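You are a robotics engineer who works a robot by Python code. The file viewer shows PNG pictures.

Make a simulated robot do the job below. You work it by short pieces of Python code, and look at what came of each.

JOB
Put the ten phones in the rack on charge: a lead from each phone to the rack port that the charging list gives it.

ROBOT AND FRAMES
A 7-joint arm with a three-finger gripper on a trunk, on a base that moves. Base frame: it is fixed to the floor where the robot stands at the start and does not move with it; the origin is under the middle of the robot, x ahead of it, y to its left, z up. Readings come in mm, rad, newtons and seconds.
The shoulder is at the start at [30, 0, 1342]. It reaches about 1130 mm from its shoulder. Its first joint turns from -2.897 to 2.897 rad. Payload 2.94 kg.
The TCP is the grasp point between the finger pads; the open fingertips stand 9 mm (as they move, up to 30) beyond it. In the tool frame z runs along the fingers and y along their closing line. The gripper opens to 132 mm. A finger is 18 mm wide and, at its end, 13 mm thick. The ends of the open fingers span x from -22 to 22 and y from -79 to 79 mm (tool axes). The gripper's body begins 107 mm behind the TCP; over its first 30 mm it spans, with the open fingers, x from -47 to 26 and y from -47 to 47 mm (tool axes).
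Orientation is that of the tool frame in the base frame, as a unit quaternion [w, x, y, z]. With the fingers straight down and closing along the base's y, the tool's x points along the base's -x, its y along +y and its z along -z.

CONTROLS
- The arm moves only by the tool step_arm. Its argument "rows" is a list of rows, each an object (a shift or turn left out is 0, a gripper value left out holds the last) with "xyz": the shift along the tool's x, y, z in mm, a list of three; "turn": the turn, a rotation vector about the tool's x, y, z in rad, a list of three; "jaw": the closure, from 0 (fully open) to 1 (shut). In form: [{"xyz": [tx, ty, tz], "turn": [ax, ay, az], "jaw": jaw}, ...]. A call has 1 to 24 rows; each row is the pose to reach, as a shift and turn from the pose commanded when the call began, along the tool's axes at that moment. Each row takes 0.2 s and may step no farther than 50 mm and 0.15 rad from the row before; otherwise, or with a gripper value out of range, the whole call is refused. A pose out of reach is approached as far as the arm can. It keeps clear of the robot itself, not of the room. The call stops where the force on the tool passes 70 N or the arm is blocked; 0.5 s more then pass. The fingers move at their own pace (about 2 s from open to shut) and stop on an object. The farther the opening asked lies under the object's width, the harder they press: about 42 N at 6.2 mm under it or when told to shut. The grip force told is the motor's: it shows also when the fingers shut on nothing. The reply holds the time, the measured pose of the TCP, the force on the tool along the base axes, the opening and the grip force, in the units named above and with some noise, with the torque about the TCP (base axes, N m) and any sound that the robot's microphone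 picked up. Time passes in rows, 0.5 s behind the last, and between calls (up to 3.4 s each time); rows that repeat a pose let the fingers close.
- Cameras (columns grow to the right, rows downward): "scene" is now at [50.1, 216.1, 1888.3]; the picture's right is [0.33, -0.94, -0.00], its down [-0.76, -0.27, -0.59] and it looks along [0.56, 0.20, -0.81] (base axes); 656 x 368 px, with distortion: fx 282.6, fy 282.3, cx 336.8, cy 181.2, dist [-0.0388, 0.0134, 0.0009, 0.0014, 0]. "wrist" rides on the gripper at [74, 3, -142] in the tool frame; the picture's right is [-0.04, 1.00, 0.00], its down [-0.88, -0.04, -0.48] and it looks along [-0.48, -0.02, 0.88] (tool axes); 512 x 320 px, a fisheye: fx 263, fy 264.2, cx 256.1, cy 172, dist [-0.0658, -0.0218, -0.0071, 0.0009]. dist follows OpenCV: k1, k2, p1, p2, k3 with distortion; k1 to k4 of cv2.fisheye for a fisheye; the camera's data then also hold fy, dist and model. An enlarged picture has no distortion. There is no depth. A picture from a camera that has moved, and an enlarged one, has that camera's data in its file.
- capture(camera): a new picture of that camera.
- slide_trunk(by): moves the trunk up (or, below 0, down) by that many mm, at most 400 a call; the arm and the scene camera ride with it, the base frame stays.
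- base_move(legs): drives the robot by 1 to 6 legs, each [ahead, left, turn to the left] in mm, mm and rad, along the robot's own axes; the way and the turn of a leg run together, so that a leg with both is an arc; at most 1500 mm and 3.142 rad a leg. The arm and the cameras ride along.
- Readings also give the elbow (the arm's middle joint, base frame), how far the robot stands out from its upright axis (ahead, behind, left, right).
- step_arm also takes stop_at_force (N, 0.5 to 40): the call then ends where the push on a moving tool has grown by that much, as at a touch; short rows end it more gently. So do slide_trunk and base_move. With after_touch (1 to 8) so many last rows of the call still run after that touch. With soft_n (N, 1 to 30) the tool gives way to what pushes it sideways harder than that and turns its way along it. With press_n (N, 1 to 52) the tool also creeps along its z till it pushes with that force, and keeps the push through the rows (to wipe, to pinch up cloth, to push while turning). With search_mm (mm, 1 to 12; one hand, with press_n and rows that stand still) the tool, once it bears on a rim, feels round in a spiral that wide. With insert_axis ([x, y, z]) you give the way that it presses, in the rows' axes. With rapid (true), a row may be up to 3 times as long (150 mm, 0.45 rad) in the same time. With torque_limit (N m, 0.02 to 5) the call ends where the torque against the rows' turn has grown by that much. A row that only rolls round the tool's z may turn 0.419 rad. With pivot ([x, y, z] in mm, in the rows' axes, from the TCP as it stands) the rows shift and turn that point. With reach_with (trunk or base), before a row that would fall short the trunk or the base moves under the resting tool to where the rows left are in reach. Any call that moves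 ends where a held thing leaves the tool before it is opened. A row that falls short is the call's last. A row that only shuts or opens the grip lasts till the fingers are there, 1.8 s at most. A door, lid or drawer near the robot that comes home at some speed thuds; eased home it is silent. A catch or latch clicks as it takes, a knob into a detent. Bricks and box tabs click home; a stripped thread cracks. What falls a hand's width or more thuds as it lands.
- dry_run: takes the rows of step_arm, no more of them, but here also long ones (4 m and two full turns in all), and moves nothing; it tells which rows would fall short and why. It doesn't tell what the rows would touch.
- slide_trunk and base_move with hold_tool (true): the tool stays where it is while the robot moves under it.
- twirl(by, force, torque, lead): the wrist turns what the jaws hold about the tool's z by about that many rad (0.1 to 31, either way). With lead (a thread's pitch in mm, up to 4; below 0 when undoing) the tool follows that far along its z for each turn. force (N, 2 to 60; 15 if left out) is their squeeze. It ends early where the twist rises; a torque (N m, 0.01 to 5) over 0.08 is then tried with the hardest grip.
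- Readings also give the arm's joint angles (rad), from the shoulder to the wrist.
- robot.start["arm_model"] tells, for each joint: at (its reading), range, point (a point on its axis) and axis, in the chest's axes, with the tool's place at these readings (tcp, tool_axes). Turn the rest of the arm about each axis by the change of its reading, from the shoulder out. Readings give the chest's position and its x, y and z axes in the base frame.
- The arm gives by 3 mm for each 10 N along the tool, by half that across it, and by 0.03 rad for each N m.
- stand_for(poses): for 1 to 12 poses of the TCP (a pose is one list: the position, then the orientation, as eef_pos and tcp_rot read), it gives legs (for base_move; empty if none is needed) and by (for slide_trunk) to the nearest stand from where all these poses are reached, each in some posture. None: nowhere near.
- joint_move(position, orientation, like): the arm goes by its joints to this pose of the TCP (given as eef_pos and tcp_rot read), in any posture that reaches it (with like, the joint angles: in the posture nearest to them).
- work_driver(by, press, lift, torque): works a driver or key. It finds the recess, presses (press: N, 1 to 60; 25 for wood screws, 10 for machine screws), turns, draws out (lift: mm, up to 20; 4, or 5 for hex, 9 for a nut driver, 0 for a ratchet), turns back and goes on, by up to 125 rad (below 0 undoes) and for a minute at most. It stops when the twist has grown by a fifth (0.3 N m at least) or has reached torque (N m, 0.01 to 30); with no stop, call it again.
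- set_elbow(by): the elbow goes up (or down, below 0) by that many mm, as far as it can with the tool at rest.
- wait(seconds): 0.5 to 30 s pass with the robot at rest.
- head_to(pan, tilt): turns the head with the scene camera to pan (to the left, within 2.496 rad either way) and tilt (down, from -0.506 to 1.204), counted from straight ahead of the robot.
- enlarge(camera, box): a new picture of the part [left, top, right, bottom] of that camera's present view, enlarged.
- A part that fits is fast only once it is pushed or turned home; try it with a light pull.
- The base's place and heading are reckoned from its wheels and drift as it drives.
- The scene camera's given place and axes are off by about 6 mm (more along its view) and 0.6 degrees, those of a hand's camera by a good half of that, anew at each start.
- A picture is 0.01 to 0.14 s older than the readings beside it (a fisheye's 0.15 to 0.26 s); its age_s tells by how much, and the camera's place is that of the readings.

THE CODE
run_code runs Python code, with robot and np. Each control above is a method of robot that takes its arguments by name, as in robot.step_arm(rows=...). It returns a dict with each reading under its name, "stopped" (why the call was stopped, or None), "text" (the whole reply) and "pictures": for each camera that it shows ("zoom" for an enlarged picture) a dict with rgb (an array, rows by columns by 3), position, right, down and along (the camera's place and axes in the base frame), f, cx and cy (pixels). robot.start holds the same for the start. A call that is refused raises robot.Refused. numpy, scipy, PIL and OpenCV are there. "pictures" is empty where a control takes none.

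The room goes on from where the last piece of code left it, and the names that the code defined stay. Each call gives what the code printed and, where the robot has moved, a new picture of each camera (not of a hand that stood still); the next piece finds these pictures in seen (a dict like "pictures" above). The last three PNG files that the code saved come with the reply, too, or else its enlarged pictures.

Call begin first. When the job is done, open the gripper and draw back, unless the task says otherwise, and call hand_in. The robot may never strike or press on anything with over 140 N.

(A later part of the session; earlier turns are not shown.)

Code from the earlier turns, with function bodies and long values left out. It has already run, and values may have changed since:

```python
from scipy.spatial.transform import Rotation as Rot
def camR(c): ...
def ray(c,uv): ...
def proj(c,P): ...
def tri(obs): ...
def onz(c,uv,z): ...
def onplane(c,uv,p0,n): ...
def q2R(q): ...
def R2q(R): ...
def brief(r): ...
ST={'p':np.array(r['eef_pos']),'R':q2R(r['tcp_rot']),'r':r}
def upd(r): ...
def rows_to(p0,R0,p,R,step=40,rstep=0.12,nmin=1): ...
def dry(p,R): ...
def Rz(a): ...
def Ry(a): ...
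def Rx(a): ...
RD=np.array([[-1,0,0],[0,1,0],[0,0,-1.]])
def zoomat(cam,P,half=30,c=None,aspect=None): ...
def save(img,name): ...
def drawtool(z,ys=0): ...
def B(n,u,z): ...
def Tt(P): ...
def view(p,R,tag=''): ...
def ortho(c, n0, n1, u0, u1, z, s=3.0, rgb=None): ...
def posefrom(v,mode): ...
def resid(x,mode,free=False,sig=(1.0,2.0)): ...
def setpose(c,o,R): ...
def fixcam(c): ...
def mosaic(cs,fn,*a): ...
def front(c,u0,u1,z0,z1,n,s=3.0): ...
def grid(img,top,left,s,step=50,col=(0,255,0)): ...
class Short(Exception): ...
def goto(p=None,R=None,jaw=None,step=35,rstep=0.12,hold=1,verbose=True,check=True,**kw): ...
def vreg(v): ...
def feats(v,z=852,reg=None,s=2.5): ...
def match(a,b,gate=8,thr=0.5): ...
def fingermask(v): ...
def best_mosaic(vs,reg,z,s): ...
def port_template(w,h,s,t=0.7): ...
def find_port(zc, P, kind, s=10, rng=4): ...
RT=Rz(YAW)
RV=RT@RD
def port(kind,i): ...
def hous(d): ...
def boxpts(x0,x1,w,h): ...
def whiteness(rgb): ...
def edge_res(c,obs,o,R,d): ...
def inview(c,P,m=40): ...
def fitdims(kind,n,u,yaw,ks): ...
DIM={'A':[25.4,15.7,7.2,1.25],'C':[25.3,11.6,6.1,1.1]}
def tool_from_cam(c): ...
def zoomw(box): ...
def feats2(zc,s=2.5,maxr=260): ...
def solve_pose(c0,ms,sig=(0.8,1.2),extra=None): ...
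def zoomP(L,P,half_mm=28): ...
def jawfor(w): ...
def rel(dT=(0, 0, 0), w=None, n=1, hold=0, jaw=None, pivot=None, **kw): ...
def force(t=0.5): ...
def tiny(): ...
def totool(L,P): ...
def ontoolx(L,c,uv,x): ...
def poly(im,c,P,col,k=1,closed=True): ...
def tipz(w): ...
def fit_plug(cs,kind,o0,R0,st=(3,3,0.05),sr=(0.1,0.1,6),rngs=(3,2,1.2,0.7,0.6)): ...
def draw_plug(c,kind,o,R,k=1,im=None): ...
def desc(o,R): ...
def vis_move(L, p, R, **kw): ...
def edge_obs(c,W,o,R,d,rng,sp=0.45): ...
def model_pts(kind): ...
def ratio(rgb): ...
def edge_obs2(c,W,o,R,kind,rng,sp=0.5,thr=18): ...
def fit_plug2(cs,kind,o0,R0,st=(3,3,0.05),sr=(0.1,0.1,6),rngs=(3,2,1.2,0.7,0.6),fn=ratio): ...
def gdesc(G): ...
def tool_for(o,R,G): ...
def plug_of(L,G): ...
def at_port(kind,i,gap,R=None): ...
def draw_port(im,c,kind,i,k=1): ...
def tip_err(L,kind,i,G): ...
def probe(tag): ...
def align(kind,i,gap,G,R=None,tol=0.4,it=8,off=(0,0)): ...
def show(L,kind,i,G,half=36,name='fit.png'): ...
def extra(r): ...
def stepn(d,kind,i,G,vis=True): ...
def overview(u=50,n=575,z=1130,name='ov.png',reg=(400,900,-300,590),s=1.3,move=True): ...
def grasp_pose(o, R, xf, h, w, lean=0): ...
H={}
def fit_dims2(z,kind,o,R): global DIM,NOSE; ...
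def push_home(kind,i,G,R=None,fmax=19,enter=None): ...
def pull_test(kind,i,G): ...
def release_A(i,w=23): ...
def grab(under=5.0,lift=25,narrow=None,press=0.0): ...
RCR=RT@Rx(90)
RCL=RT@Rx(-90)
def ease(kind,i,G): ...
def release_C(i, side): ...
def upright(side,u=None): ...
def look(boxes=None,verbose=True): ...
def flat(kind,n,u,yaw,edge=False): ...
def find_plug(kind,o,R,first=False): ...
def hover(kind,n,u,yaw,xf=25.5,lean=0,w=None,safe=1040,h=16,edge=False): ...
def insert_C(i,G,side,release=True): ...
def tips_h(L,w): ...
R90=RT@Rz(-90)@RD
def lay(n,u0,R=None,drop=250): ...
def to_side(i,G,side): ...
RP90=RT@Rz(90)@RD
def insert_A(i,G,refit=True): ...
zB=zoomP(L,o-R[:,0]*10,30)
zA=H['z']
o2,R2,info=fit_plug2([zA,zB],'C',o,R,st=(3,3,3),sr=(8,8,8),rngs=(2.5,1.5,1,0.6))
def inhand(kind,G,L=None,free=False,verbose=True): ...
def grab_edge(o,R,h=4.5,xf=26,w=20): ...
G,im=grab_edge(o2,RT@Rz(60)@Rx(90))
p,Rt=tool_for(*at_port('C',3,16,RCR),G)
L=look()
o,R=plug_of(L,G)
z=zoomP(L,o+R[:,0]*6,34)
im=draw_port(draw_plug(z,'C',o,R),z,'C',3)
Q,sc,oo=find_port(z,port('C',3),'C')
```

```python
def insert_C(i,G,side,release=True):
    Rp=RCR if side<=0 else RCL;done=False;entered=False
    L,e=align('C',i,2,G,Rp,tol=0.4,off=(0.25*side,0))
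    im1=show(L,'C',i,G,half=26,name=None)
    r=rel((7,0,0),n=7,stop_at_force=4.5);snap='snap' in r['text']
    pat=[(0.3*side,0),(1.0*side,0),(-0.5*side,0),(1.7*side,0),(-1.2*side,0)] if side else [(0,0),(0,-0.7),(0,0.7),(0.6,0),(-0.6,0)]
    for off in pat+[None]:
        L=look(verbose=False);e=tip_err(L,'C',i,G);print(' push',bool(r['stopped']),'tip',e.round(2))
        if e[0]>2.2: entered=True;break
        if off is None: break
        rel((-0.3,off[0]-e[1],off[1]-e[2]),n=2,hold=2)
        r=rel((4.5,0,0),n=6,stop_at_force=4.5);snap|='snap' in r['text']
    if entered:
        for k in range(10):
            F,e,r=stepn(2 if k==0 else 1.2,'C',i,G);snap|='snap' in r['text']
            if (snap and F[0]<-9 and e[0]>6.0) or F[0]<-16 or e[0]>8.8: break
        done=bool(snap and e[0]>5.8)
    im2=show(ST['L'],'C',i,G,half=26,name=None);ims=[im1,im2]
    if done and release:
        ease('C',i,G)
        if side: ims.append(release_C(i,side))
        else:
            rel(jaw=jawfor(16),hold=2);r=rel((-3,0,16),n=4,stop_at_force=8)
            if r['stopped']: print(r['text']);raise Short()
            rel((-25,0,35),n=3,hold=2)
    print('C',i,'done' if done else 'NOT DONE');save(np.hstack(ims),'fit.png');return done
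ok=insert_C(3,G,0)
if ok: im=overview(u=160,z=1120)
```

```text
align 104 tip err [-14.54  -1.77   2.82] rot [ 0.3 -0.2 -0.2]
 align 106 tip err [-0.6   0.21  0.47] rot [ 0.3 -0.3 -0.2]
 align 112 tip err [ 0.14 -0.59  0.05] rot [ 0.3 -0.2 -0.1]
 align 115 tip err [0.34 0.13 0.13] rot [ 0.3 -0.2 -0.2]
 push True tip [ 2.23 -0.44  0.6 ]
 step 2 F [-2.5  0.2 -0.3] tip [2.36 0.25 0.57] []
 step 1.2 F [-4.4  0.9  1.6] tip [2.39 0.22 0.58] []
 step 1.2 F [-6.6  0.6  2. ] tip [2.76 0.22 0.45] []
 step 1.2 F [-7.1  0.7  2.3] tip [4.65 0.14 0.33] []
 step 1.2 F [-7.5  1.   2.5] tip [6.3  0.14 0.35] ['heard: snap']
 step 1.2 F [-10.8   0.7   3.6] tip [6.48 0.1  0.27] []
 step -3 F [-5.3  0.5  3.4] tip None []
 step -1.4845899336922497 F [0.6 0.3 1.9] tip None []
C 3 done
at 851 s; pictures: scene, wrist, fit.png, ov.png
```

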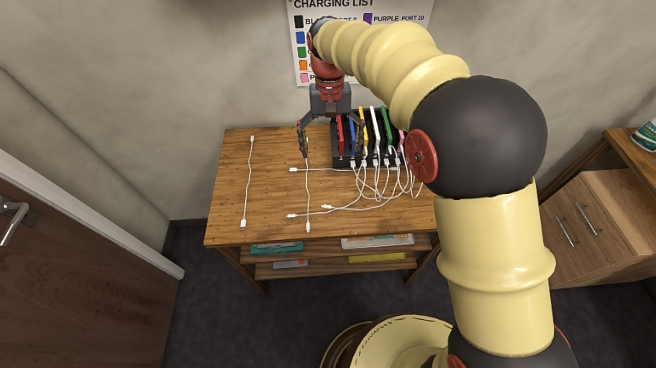

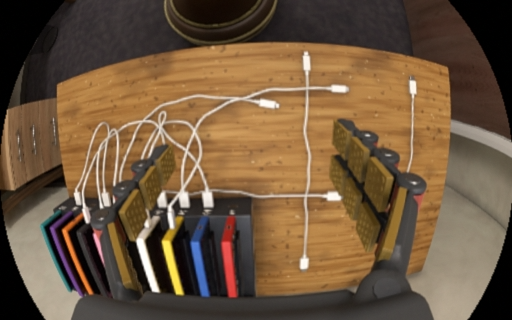

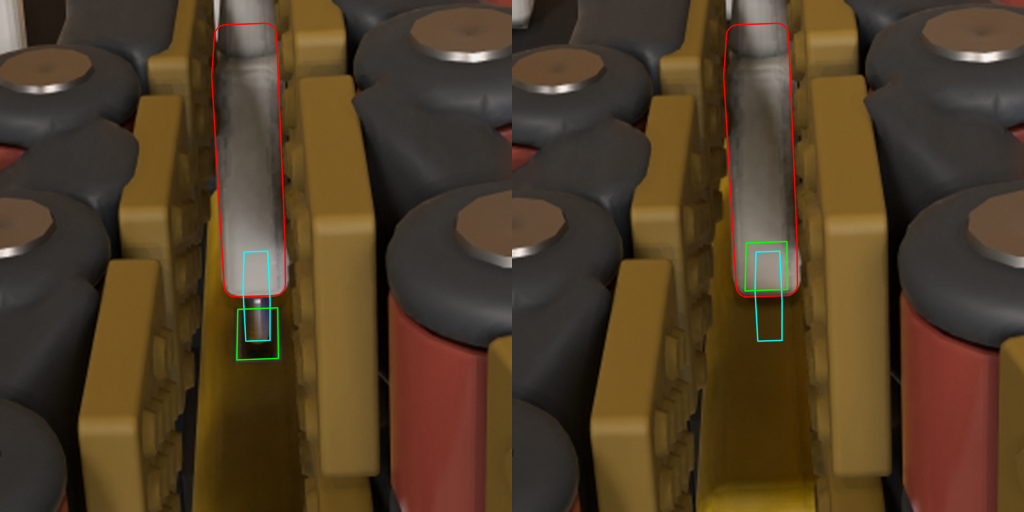

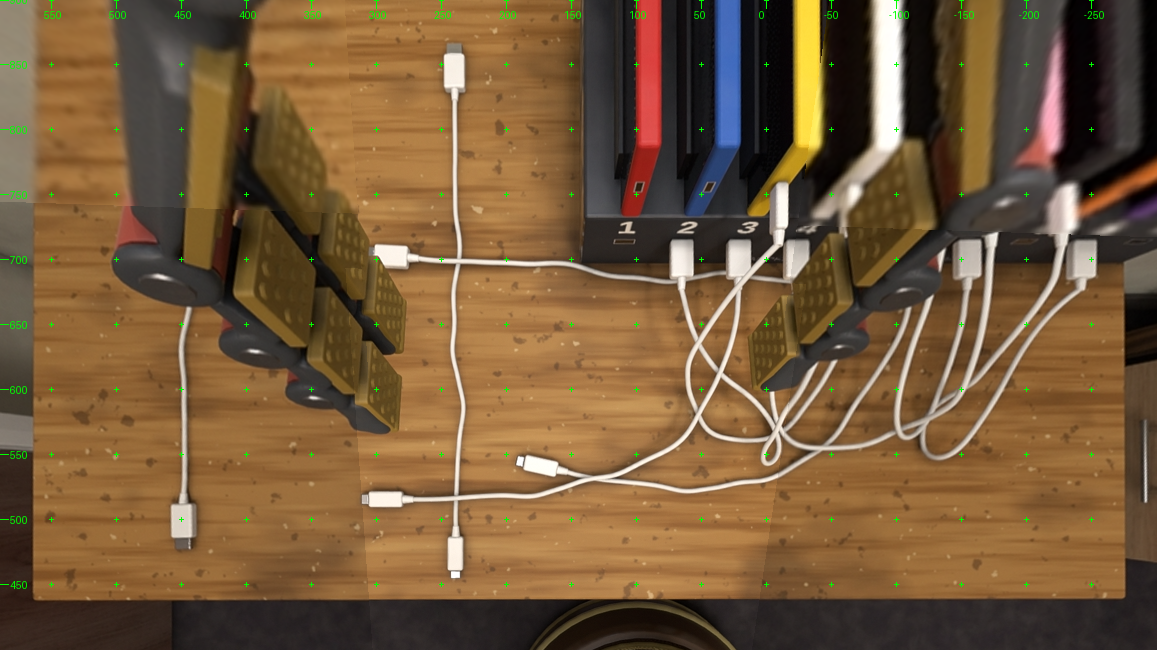

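```python
goto(B(620,260,1080),RT@Rz(45)@RD,verbose=False)
im=hover('A',703.5,300,89.5)
G,im=grab(narrow=4,lift=20);save(im,'fit.png')
print(dry(B(630,535,905),RP90))
goto(B(680,420,905),RP90,step=12,hold=0,verbose=False,stop_at_force=4)
goto(B(630,535,905),RP90,step=12,stop_at_force=4)
goto(B(625,470,1010),RP90,step=15,verbose=False)
r=upd(robot.slide_trunk(by=130))
goto(B(600,330,1140),RP90,step=15,verbose=False)
zs=zoomat('scene',B(650,150,860),half=60);save(zs['rgb'],'s.png')
```

```text
plug pos [704.9  299.37 855.28] yaw 85.4 pitch 0.0 roll -0.0 151 / 178 loc 98
 plug pos [704.89 299.34 855.27] yaw 85.4 pitch 0.0 roll -0.0 146 / 173 loc 77
 plug pos [704.85 299.51 855.26] yaw 85.4 pitch 0.1 roll -0.0 150 / 174 loc 79
 plug pos [704.84 299.54 855.25] yaw 85.4 pitch 0.1 roll -0.0 149 / 174 loc 83
 plug pos [704.9  299.37 855.24] yaw 85.4 pitch 0.1 roll -0.0 147 / 176 loc 76
 closed w 15.8 gf 26.4 F [-0.05, 0.03, 0.25] tips over table 0.07 G [-25.79  -0.27  23.5 ] rot [ 0.   1.  -0.5] 140 / 175
 lifted w 15.8 gf 25.7 []
 inhand G [-25.88  -0.2   23.74] rot [ 0.   1.9 -0.3] 146 / 175
every row is in reach
goto err [-2.6  1.   2.2] rot [0.5 0.1 0.5] F [-0.   0.4 -0.1] w 15.8 gf 25.8 stop None
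at 887 s; pictures: scene, wrist, fit.png, s.png
```

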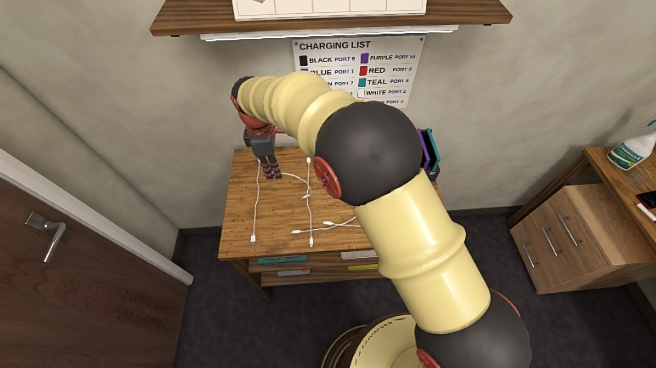

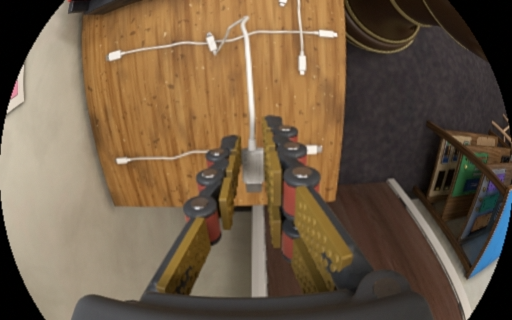

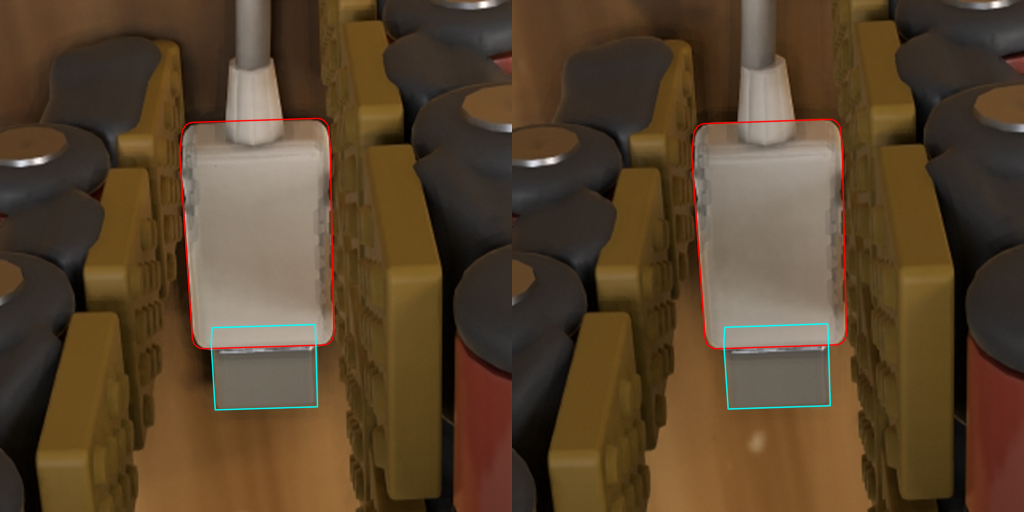

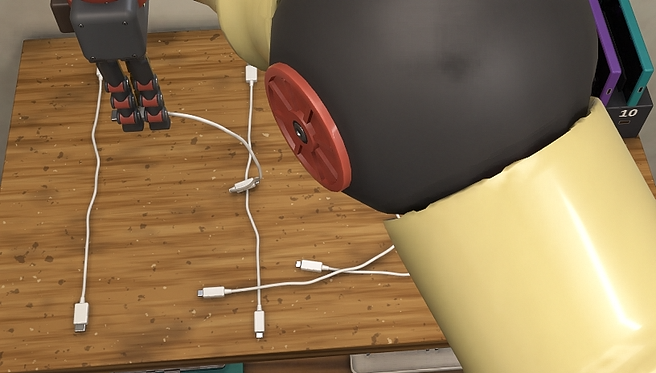

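```python
def lay(n,u0,R=None,n_end=None):
    R=R90 if R is None else R
    for du,z in [(-50,1210),(-170,1170),(-250,1110)]:
        goto(B(n,u0+du,z),R,step=12,hold=0,verbose=False)
    goto(B(n,u0-270,1085),R,step=12,hold=0,verbose=False)
    upd(robot.slide_trunk(by=-75))
    goto(B(n_end or n+50,u0-290,1000),R,step=12,hold=0,verbose=False)
    r=upd(robot.slide_trunk(by=1122-ST['r']['chest position'][2],hold_tool=True));print(r['chest position'],extra(r))
goto(B(590,300,1150),RP90,step=15,verbose=False)
r=upd(robot.slide_trunk(by=125))
goto(B(560,340,1275),RV,step=15,rstep=0.09,verbose=False)
goto(B(580,395,1262),R90,step=15,rstep=0.09,verbose=False);robot.wait(seconds=2)
lay(580,395,n_end=600)
G1,im1,info=inhand('A',G)
goto(B(620,116,950),RV,step=15,rstep=0.09,hold=3,verbose=False)
G,im2,info=inhand('A',G)
save(np.hstack([im1,im2]),'fit.png')
```

```text
[4.5, 2.4, 1128.8] []
 inhand G [-25.87  -0.26  23.81] rot [ 0.1  2.1 -0.6] 113 / 158
 inhand G [-25.89  -0.44  23.8 ] rot [ 0.   2.  -1.1] 148 / 173
at 924 s; pictures: scene, wrist, fit.png
```

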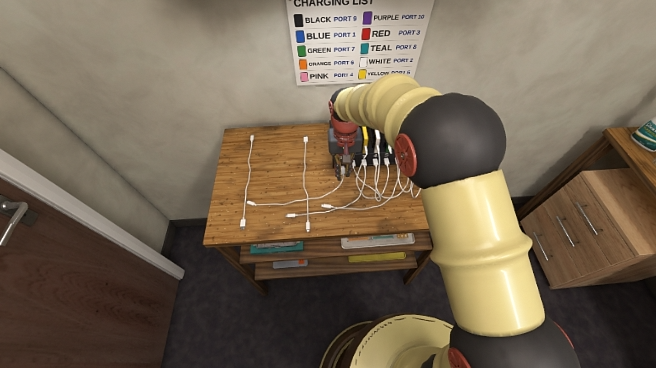

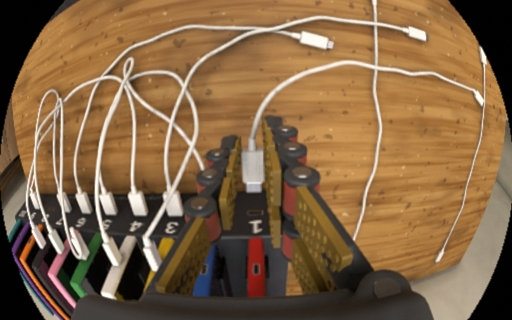

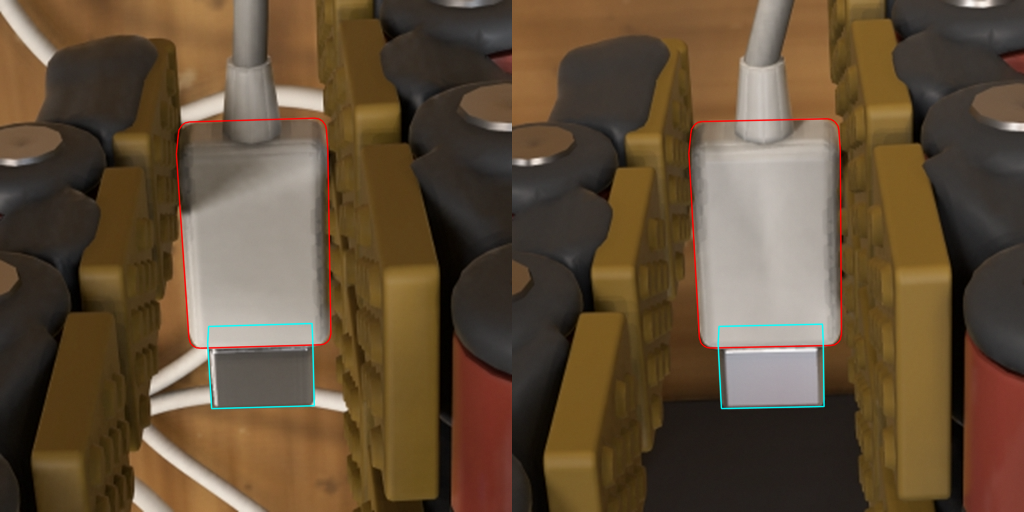

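```python
G=(np.array([-25.85,-0.44,23.55]),RD@Rot.from_rotvec(np.radians([0,1.0,-1.1])).as_matrix())
ok=insert_A(1,G,refit=False)
if ok:
    goto(B(600,200,1060),RV,jaw=0.0,verbose=False);im=overview(u=330,z=1120)
```

```text
align 162 tip err [-10.78  -1.96   5.81] rot [-0.1 -0.  -0.1]
 align 180 tip err [-0.32  0.27 -0.08] rot [-0.2  0.  -0.1]
 first push True tip [ 3.84 -0.04  0.14] []
 step 2.5 F [-6.6 -0.8  1.6] tip [ 3.89 -0.03  0.08] []
 step 1.3 F [-8.3 -1.2  2.9] tip [ 4.6   0.18 -0.14] []
 step 1.3 F [-9.6 -0.6  2.9] tip [ 5.47  0.38 -0.54] []
 step 1.3 F [-8.3  0.9  0.5] tip [ 7.27  0.43 -0.62] []
 step 1.3 F [-8.1  1.2  0.3] tip [ 8.73  0.21 -0.61] ['heard: snap']
 step 1.3 F [-7.7  1.   0. ] tip [ 9.    0.16 -0.58] []
 step 1.3 F [-12.6   1.4   2. ] tip [ 9.52  0.16 -0.69] []
 step -4.1930135934956505 F [-3.1  1.4 -1.2] tip None []
 step -1.0 F [ 1.7 -1.8 -3.7] tip None []
 pull [ 1.7 -1.8 -3.7] tip [ 9.52  0.16 -0.53]
A 1 done
at 945 s; pictures: scene, wrist, fit.png, ov.png
```

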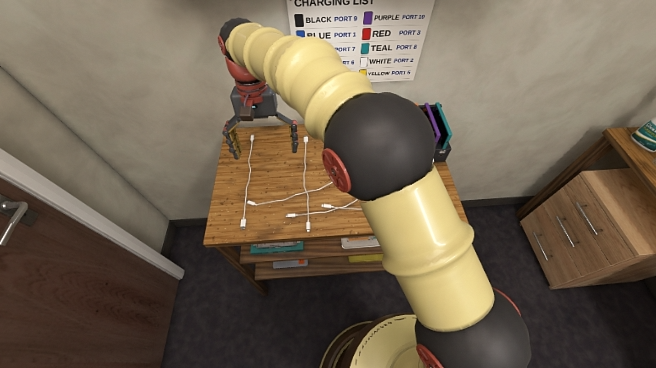

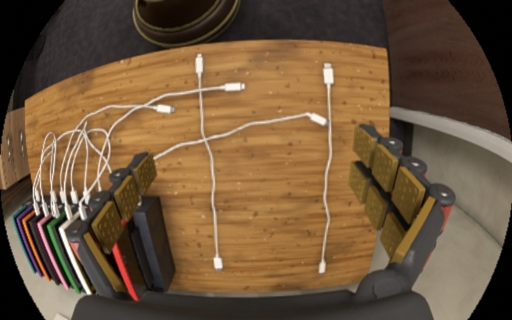

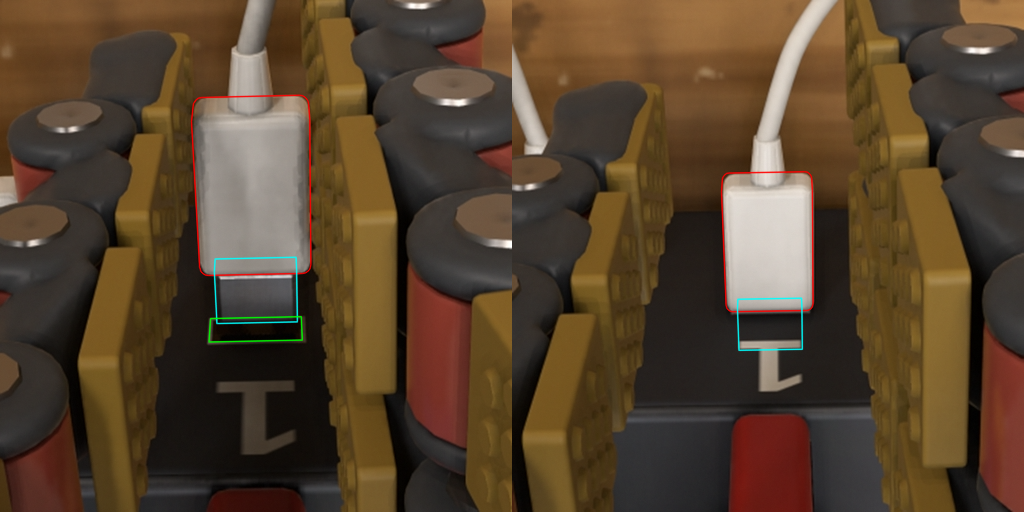

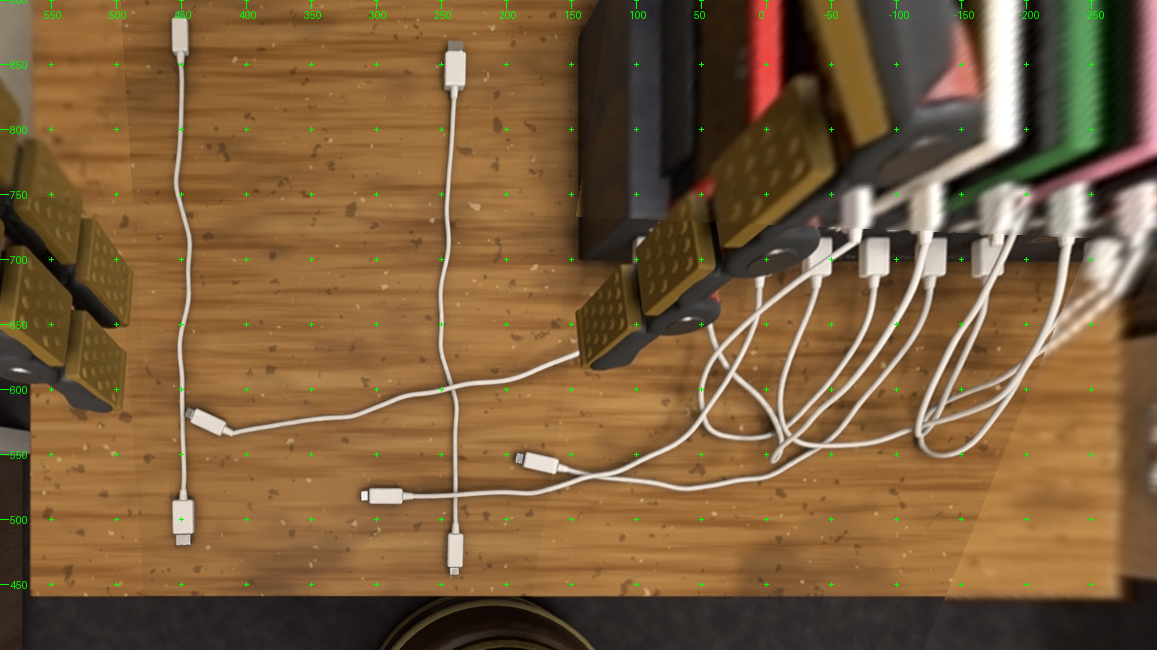

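```python
for i,Rp in ((2,RCL),(1,RCL),(8,RCR),(9,RCR),(10,RCR)):
    p,Rt=tool_for(*at_port('C',i,-9,Rp),(np.array([-26.5,-0.3,28.3]),RD@Ry(6)))
    print(i,dry(p,Rt))
goto(B(570,400,1060),RT@Rz(45)@RD,verbose=False)
im=hover('C',580.5,440,64,xf=26.5,lean=6)
save(im,'fit.png')
```

```text
2 every row is in reach
1 every row is in reach
8 every row is in reach
9 every row is in reach
10 would fall short: row 8 (row 8: joint 6 at its end (1 is at the shoulder); short by 18.0 mm and 0.052 rad; no clear posture reaches the last pose from here; it does with the base 100.0 mm ahead and 0.0 to the left; it does with the tool turned by [0.192, 0.017, -0.192] rad about the base axes; with reach_with the robot looks for a place from which the rows are in reach)
 plug pos [579.78 439.01 854.78] yaw 64.8 pitch -0.0 roll 0.0 121 / 131 loc 111
at 949 s; pictures: scene, wrist, fit.png
```

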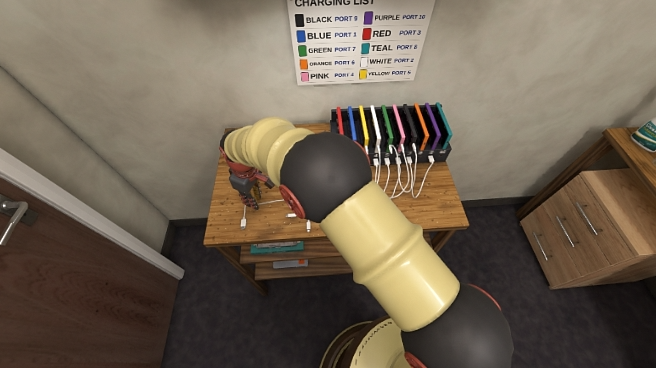

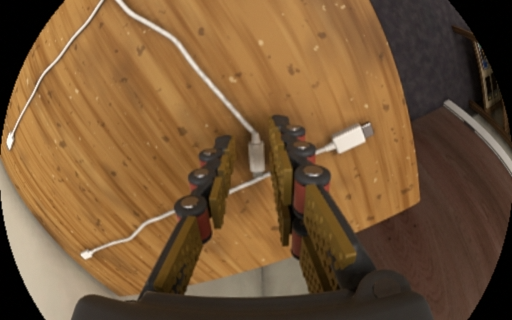

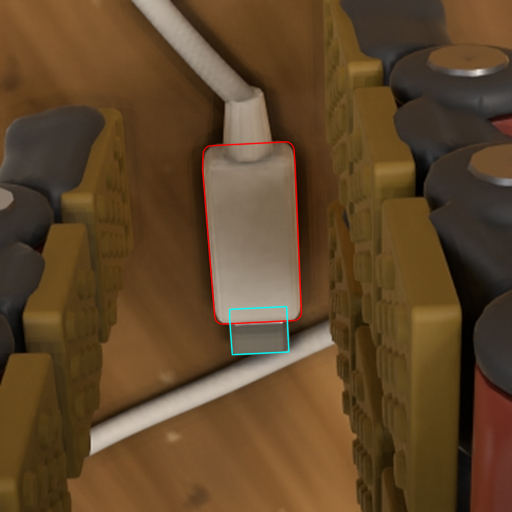

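```python
G,im=grab(narrow=4,lift=25,press=0.5);save(im,'g.png')
goto(B(570,320,990),RT@Rz(35)@RD,step=20,rstep=0.1,verbose=False)
goto(B(590,200,1080),RV,step=20,rstep=0.1,verbose=False)
goto(B(580,110,1080),RV,step=20,verbose=False)
G1,im=to_side(2,G,1);save(im,'fit.png')
```

```text
plug pos [579.74 439.11 854.79] yaw 64.8 pitch -0.0 roll 0.0 124 / 134 loc 96
 plug pos [579.05 437.52 854.78] yaw 69.3 pitch -0.0 roll -0.0 126 / 139 loc 93
 plug pos [577.31 436.18 854.78] yaw 79.8 pitch -0.0 roll -0.0 81 / 88 loc 103
 plug pos [577.22 436.33 854.78] yaw 80.1 pitch -0.0 roll -0.0 85 / 95 loc 95
 closed w 5.9 gf 0.1 F [-0.48, 0.13, 2.63] tips over table 4.42 G [-28.56   3.48  31.9 ] rot [-0.5  5.9 -4.5] 17 / 37
 lifted w 6.4 gf 0.1 []
 inhand G [-28.66   4.15  31.92] rot [-0.6  5.9 -5.3] 5 / 7
 inhand G [-28.71   4.24  31.95] rot [-0.3  6.  -0.5] 6 / 15
[-0.812, 0.848, 0.569, 1.025, -1.19, 1.854, 0.852] [-16.477   0.728   0.907]
 port seen at [0.   0.3  3.75] 0.62
at 972 s; pictures: scene, wrist, g.png, fit.png
```

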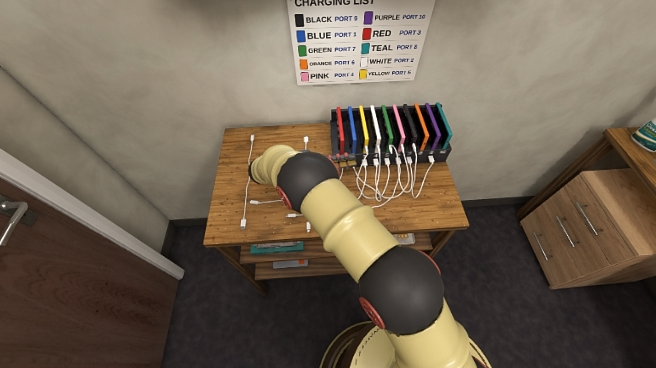

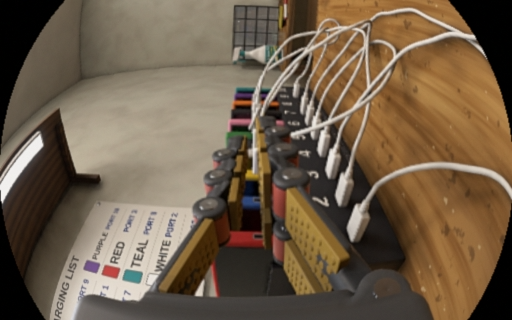

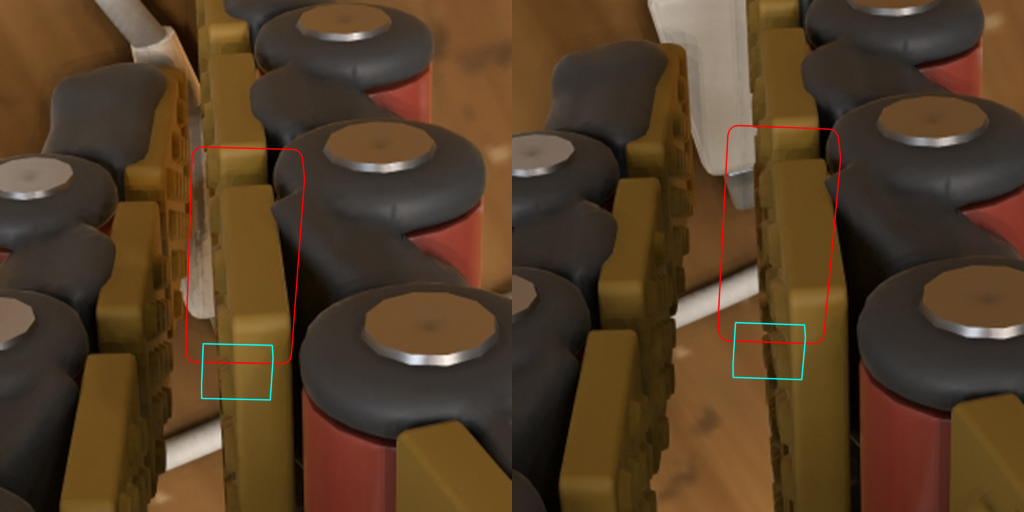

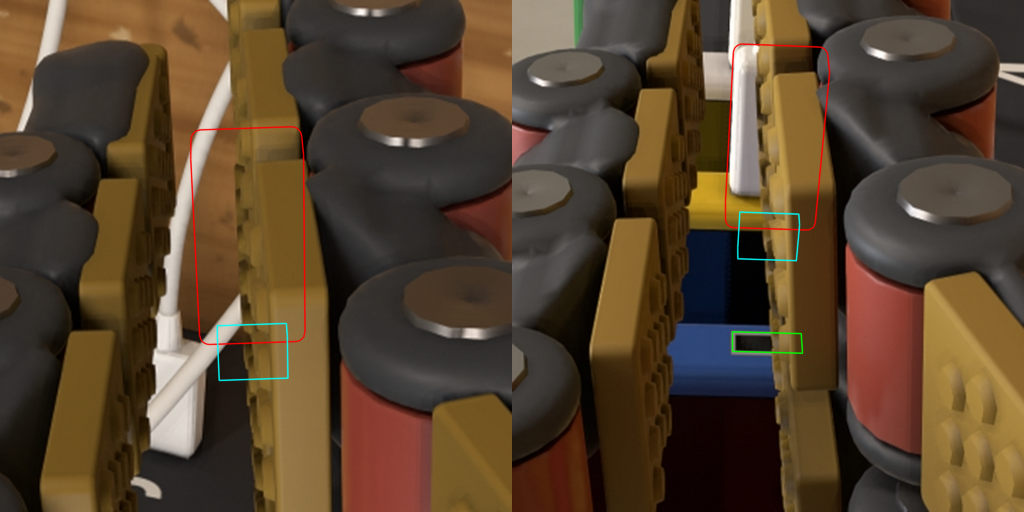

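```python
def grab(under=5.0,lift=25,narrow=None,press=0.0,hmax=1.6):
    kind,o,R,xf,lean,w,L=[H[k] for k in('kind','o','R','xf','lean','w','L')]
    assert H['info']['good']>60
    p,Rg=grasp_pose(o,R,xf,11,w,lean)
    if np.linalg.norm(p-L['p'])>8 or Rot.from_matrix(Rg@L['R'].T).magnitude()>0.06:
        vis_move(L,p,Rg,n=3,hold=2);L,z,o,R,info=find_plug(kind,o,R)
    p,Rg=grasp_pose(o,R,xf,3,w,lean)
    d=p-L['p'];assert np.linalg.norm(d[:2])<5.5
    r=vis_move(L,p,Rg,n=5,hold=2,stop_at_force=4)
    if r['stopped']: print('early touch')
    for k in range(5):
        L,z,o,R,info=find_plug(kind,o,R);p,Rg=grasp_pose(o,R,xf,3,w,lean);d=Tt(p-L['p'])
        da=np.degrees(Rot.from_matrix(Rg@L['R'].T).magnitude())
        if np.linalg.norm(d[:2])<0.9 and da<2.5: break
        if da>=2.5: vis_move(L,p,Rg,n=2,hold=2)
        else: rel((d[0]*.85,d[1]*.85,0),hold=2)
    if narrow: rel(jaw=jawfor(DIM[kind][1]+narrow),hold=2);w=DIM[kind][1]+narrow
    r=rel((0,0,-7),n=7,stop_at_force=3)
    L,z,o,R,info=find_plug(kind,o,R);p,Rg=grasp_pose(o,R,xf,0,w,lean);d=Tt(p-L['p']);da=np.degrees(Rot.from_matrix(Rg@L['R'].T).magnitude())
    print(' touch',bool(r['stopped']),'tips',round(tips_h(L,w),2),'off',d.round(1),round(da,1))
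    if tips_h(L,w)>hmax or np.linalg.norm(d[:2])>2.6 or da>5:
        H.update(o=o,R=R,L=L,info=info);save(draw_plug(z,kind,o,R),'fail.png');raise Short('not seated for a grip')
    if press: rel((0,0,-press),hold=1)
    r=rel(jaw=jawfor(DIM[kind][1]-under),hold=3)
    L=look(verbose=False);z=zoomP(L,o-R[:,0]*10)
    o,R,info=fit_plug2([z],kind,o+[0,0,0.2],R,st=(3,3,0.1),sr=(0.3,0.5,6),rngs=(3,2,1,0.6))
    G=(totool(L,o),L['R'].T@R)
    print(' closed w',r['gripper_width'],'gf',r['gripper_force'],'F',r.get('mean force'),'tips',round(tips_h(L,r['gripper_width']),2),gdesc(G),info['good'],'/',info['n'])
    im1=draw_plug(z,kind,o,R)
    if abs(r['gripper_width']-DIM[kind][1])>1.2 or r['gripper_force']<12: save(im1,'fail.png');raise Short('no grip')
    r=rel((0,0,lift),n=4,hold=2);print(' lifted w',r['gripper_width'],'gf',r['gripper_force'],extra(r))
    G,im2,info=inhand(kind,G);H['G']=G
    if r['gripper_force']<12 or info['good']<50: save(im2,'fail.png');raise Short('lost')
    return G,np.hstack([im1,im2])
rel((-20,20,10),n=3)
upright(1)
goto(B(570,400,1040),RT@Rz(45)@RD,jaw=jawfor(24),verbose=False)
im=hover('C',577.5,436,80,xf=26.5,lean=6,h=30)
save(im,'fit.png')
```

```text
plug pos [579.41 430.62 854.79] yaw 78.0 pitch -0.0 roll -0.0 135 / 150 loc 124
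at 981 s; pictures: scene, wrist, fit.png
```

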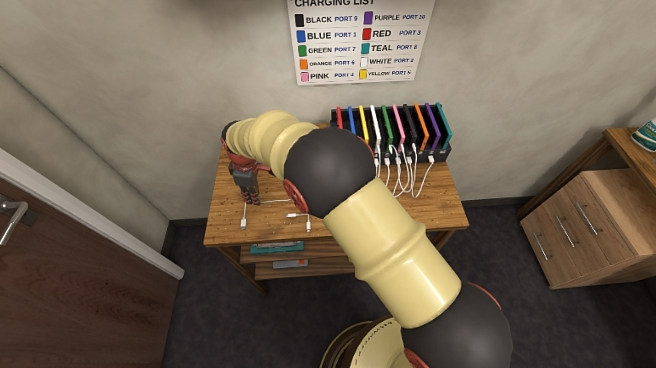

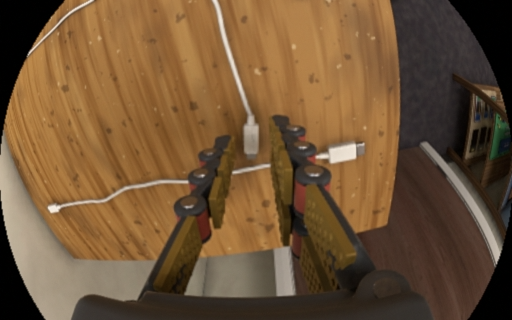

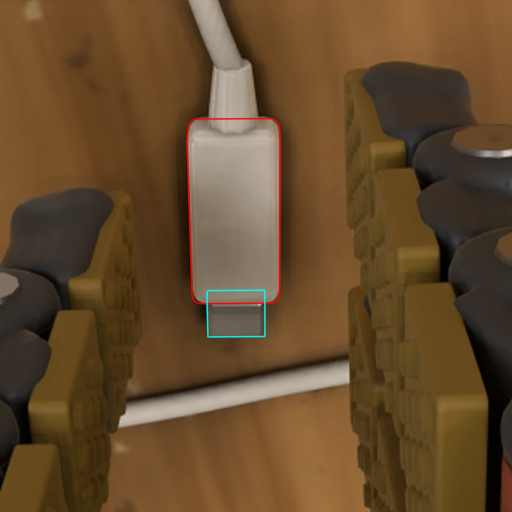

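```python
G,im=grab(narrow=4,lift=25,press=0.5);save(im,'g.png')
goto(B(570,320,990),RT@Rz(35)@RD,step=20,rstep=0.1,verbose=False)
goto(B(590,200,1080),RV,step=20,rstep=0.1,verbose=False)
goto(B(580,110,1080),RV,step=20,verbose=False)
G1,im=to_side(2,G,1);save(im,'fit.png')
```

```text
plug pos [579.4  430.58 854.79] yaw 78.0 pitch -0.0 roll -0.0 128 / 144 loc 111
 plug pos [579.43 430.49 854.79] yaw 78.0 pitch -0.0 roll -0.0 124 / 143 loc 104
 plug pos [579.44 430.49 854.78] yaw 78.0 pitch -0.0 roll -0.0 123 / 142 loc 103
 plug pos [579.39 430.58 854.78] yaw 78.0 pitch -0.0 roll -0.0 122 / 140 loc 88
 touch True tips 0.1 off [ 0.3  0.3 -0.1] 0.4
 closed w 11.9 gf 25.1 F [-0.45, 0.19, 0.86] tips 0.09 G [-26.25  -0.29  28.1 ] rot [-0.1  5.9 -0.6] 81 / 135
 lifted w 11.9 gf 25.7 []
 inhand G [-26.28  -0.18  28.12] rot [-0.   5.9 -0.3] 76 / 134
 inhand G [-26.34  -0.27  28.15] rot [-0.   5.9 -0.6] 71 / 124
[-0.801, 0.873, 0.559, 1.025, -1.204, 1.848, 0.93] [-14.45   -1.845  -0.47 ]
 port seen at [ 0.    0.3  -0.05] 0.97
at 1004 s; pictures: scene, wrist, g.png, fit.png
```

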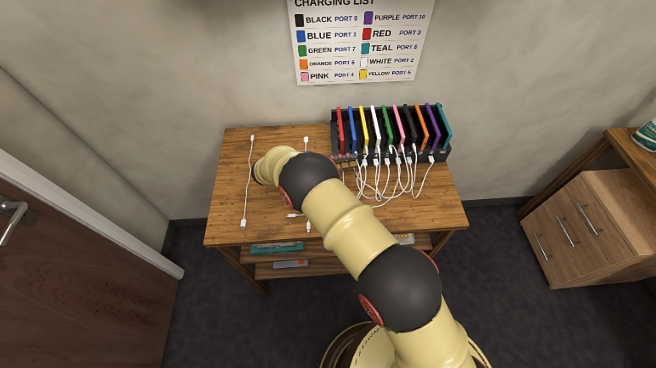

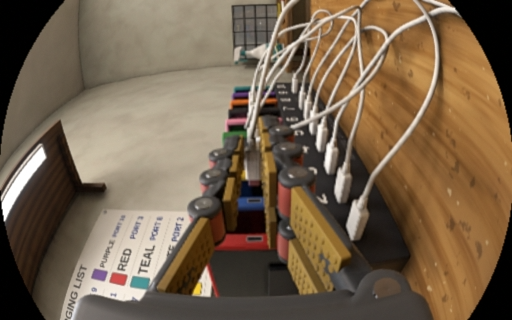

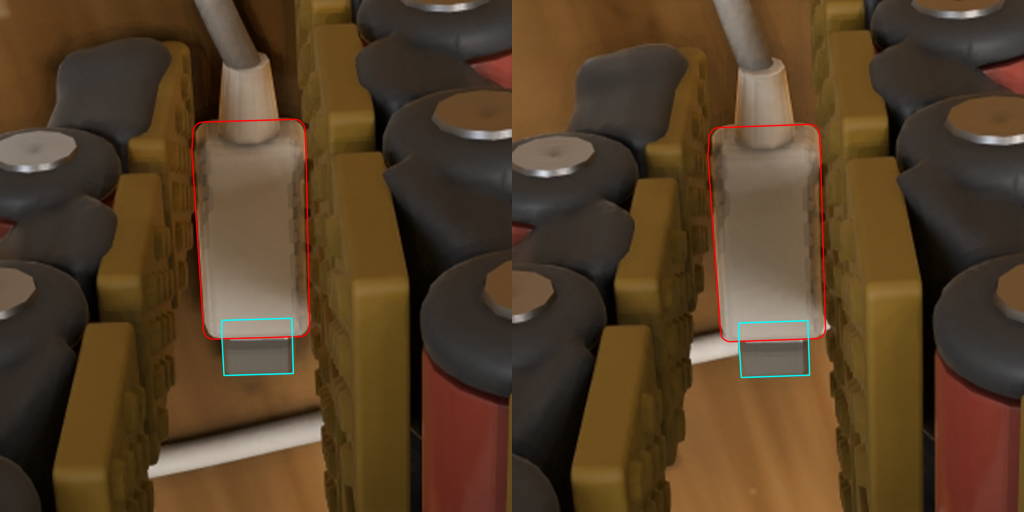

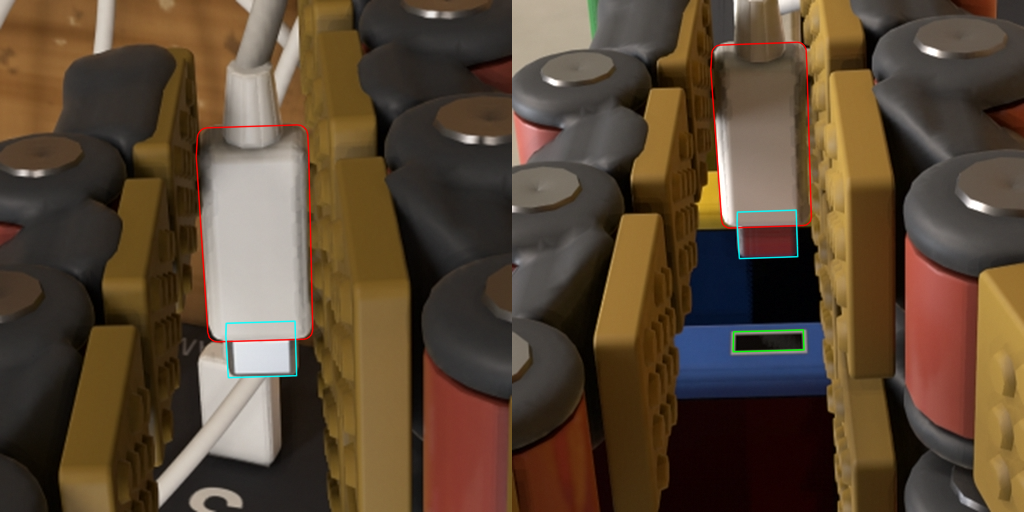

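```python
ok=insert_C(2,G,1)
if ok:
    upright(1);rel(jaw=0.0,hold=1);im=overview(u=130,z=1120)
```

```text
align 32 tip err [-12.41  -2.13  -0.5 ] rot [-0.   0.5  0.3]
 align 51 tip err [-0.57 -0.02  1.1 ] rot [-0.   0.5  0.2]
 align 53 tip err [-1.17  0.75  0.06] rot [0.  0.5 0.3]
 align 42 tip err [ 0.54  0.64 -1.1 ] rot [0.  0.5 0.3]
 align 47 tip err [-0.65 -0.35  0.42] rot [0.  0.4 0.3]
 align 41 tip err [-0.08 -0.24  0.1 ] rot [0.  0.5 0.3]
 push True tip [ 1.99 -0.1   0.25]
 push True tip [ 2.25  0.58 -0.38]
 step 2 F [-4.1 -0.4 -0.4] tip [ 2.31  1.09 -0.4 ] []
 step 1.2 F [-5.8  0.5  1.4] tip [ 2.88  1.09 -0.56] []
 step 1.2 F [-7.6  0.5  0.3] tip [ 3.82  0.62 -0.6 ] []
 step 1.2 F [-6.2  0.5  0.4] tip [ 5.77  0.42 -0.66] ['heard: snap']
 step 1.2 F [-8.   0.1  0.4] tip [ 7.01  0.5  -0.61] []
 step 1.2 F [-10.8  -0.4   1.2] tip [ 7.15  0.51 -0.64] []
 step -3 F [-4.1 -0.2  0.9] tip None []
 step -1.1448379133356572 F [ 0.4 -0.5 -1.3] tip None []
C 2 done
at 1032 s; pictures: scene, wrist, fit.png, ov.png
```

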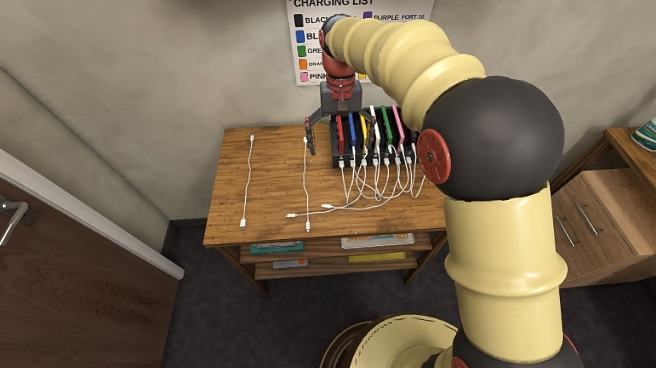

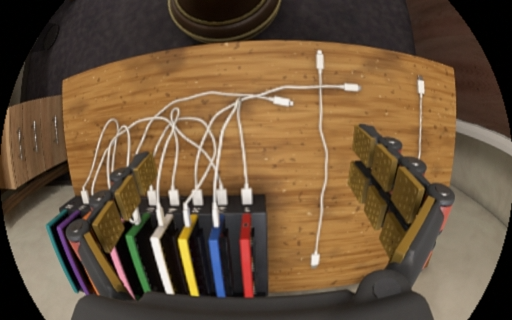

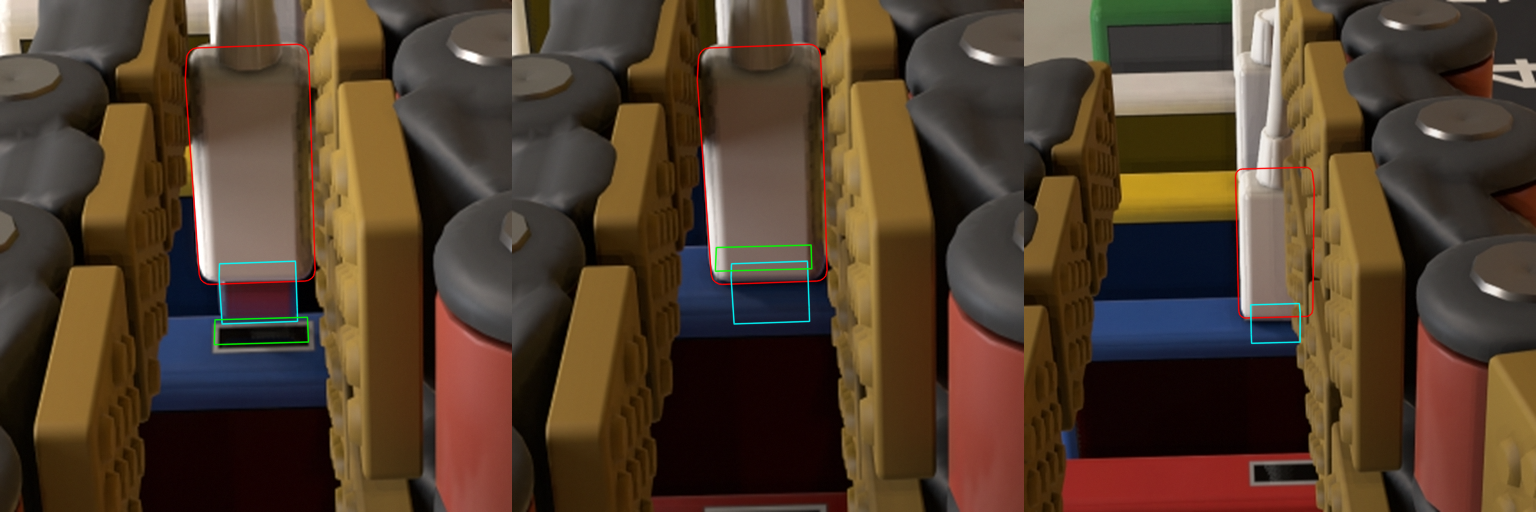

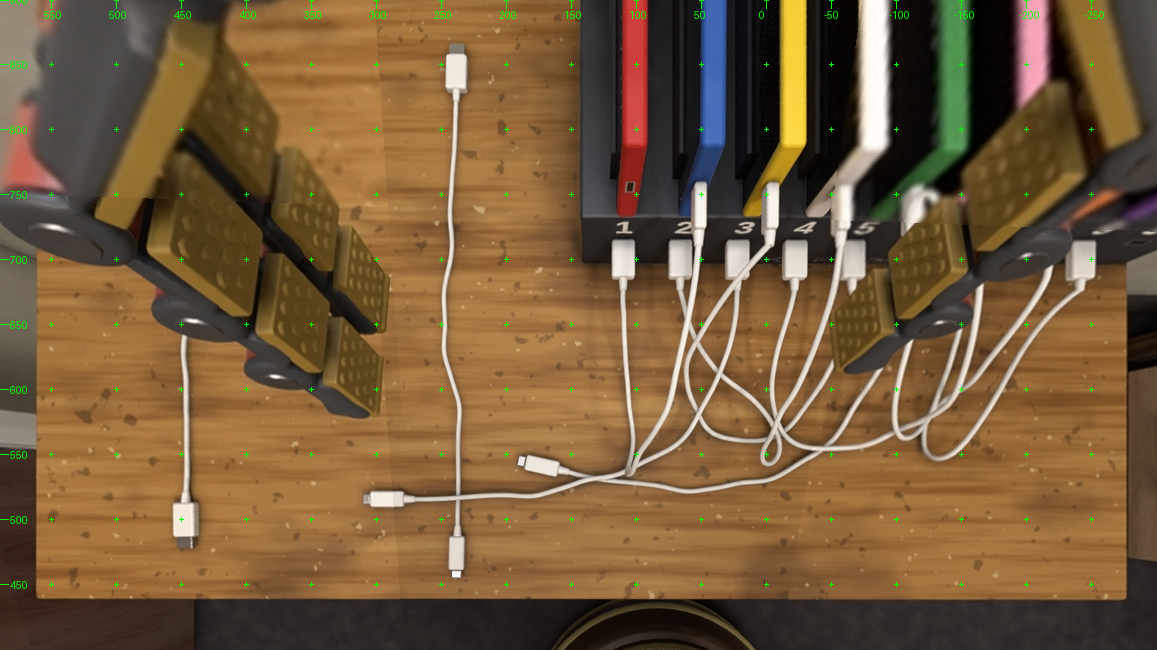

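```python
goto(B(540,240,1080),RT@Rz(45)@RD,verbose=False)
im=hover('C',516,305,90,xf=26.5,lean=6)
G,im=grab(narrow=4,lift=25,press=0.5);save(im,'g.png')
goto(B(540,230,980),RT@Rz(35)@RD,step=20,rstep=0.1,verbose=False)
goto(B(570,150,1040),RV,step=20,rstep=0.1,verbose=False)
G1,im=to_side(1,G,1);save(im,'fit.png')
```

```text
plug pos [517.91 304.19 854.78] yaw 89.5 pitch 0.0 roll 0.0 136 / 146 loc 110
 plug pos [517.91 304.17 854.78] yaw 89.5 pitch 0.0 roll 0.0 129 / 139 loc 110
 plug pos [517.92 304.19 854.77] yaw 89.4 pitch 0.0 roll 0.0 129 / 142 loc 105
 plug pos [517.89 304.24 854.77] yaw 89.5 pitch 0.0 roll 0.0 120 / 139 loc 102
 touch True tips 0.11 off [-0.3  0.  -0.1] 0.2
 closed w 11.9 gf 23.8 F [-0.35, -0.22, 1.29] tips 0.3 G [-26.12  -0.29  28.2 ] rot [ 0.1  5.9 -0.3] 85 / 134
 lifted w 11.9 gf 24.1 []
 inhand G [-26.2   -0.21  28.23] rot [ 0.1  5.9 -0.5] 88 / 140
 inhand G [-26.29  -0.47  28.2 ] rot [ 0.1  5.7 -0.6] 95 / 122
[-0.845, 0.944, 0.489, 0.972, -1.175, 1.899, 0.897] [-14.12   -2.859   1.227]
 port seen at [ 0.    0.3  -0.25] 0.97
at 1058 s; pictures: scene, wrist, g.png, fit.png
```

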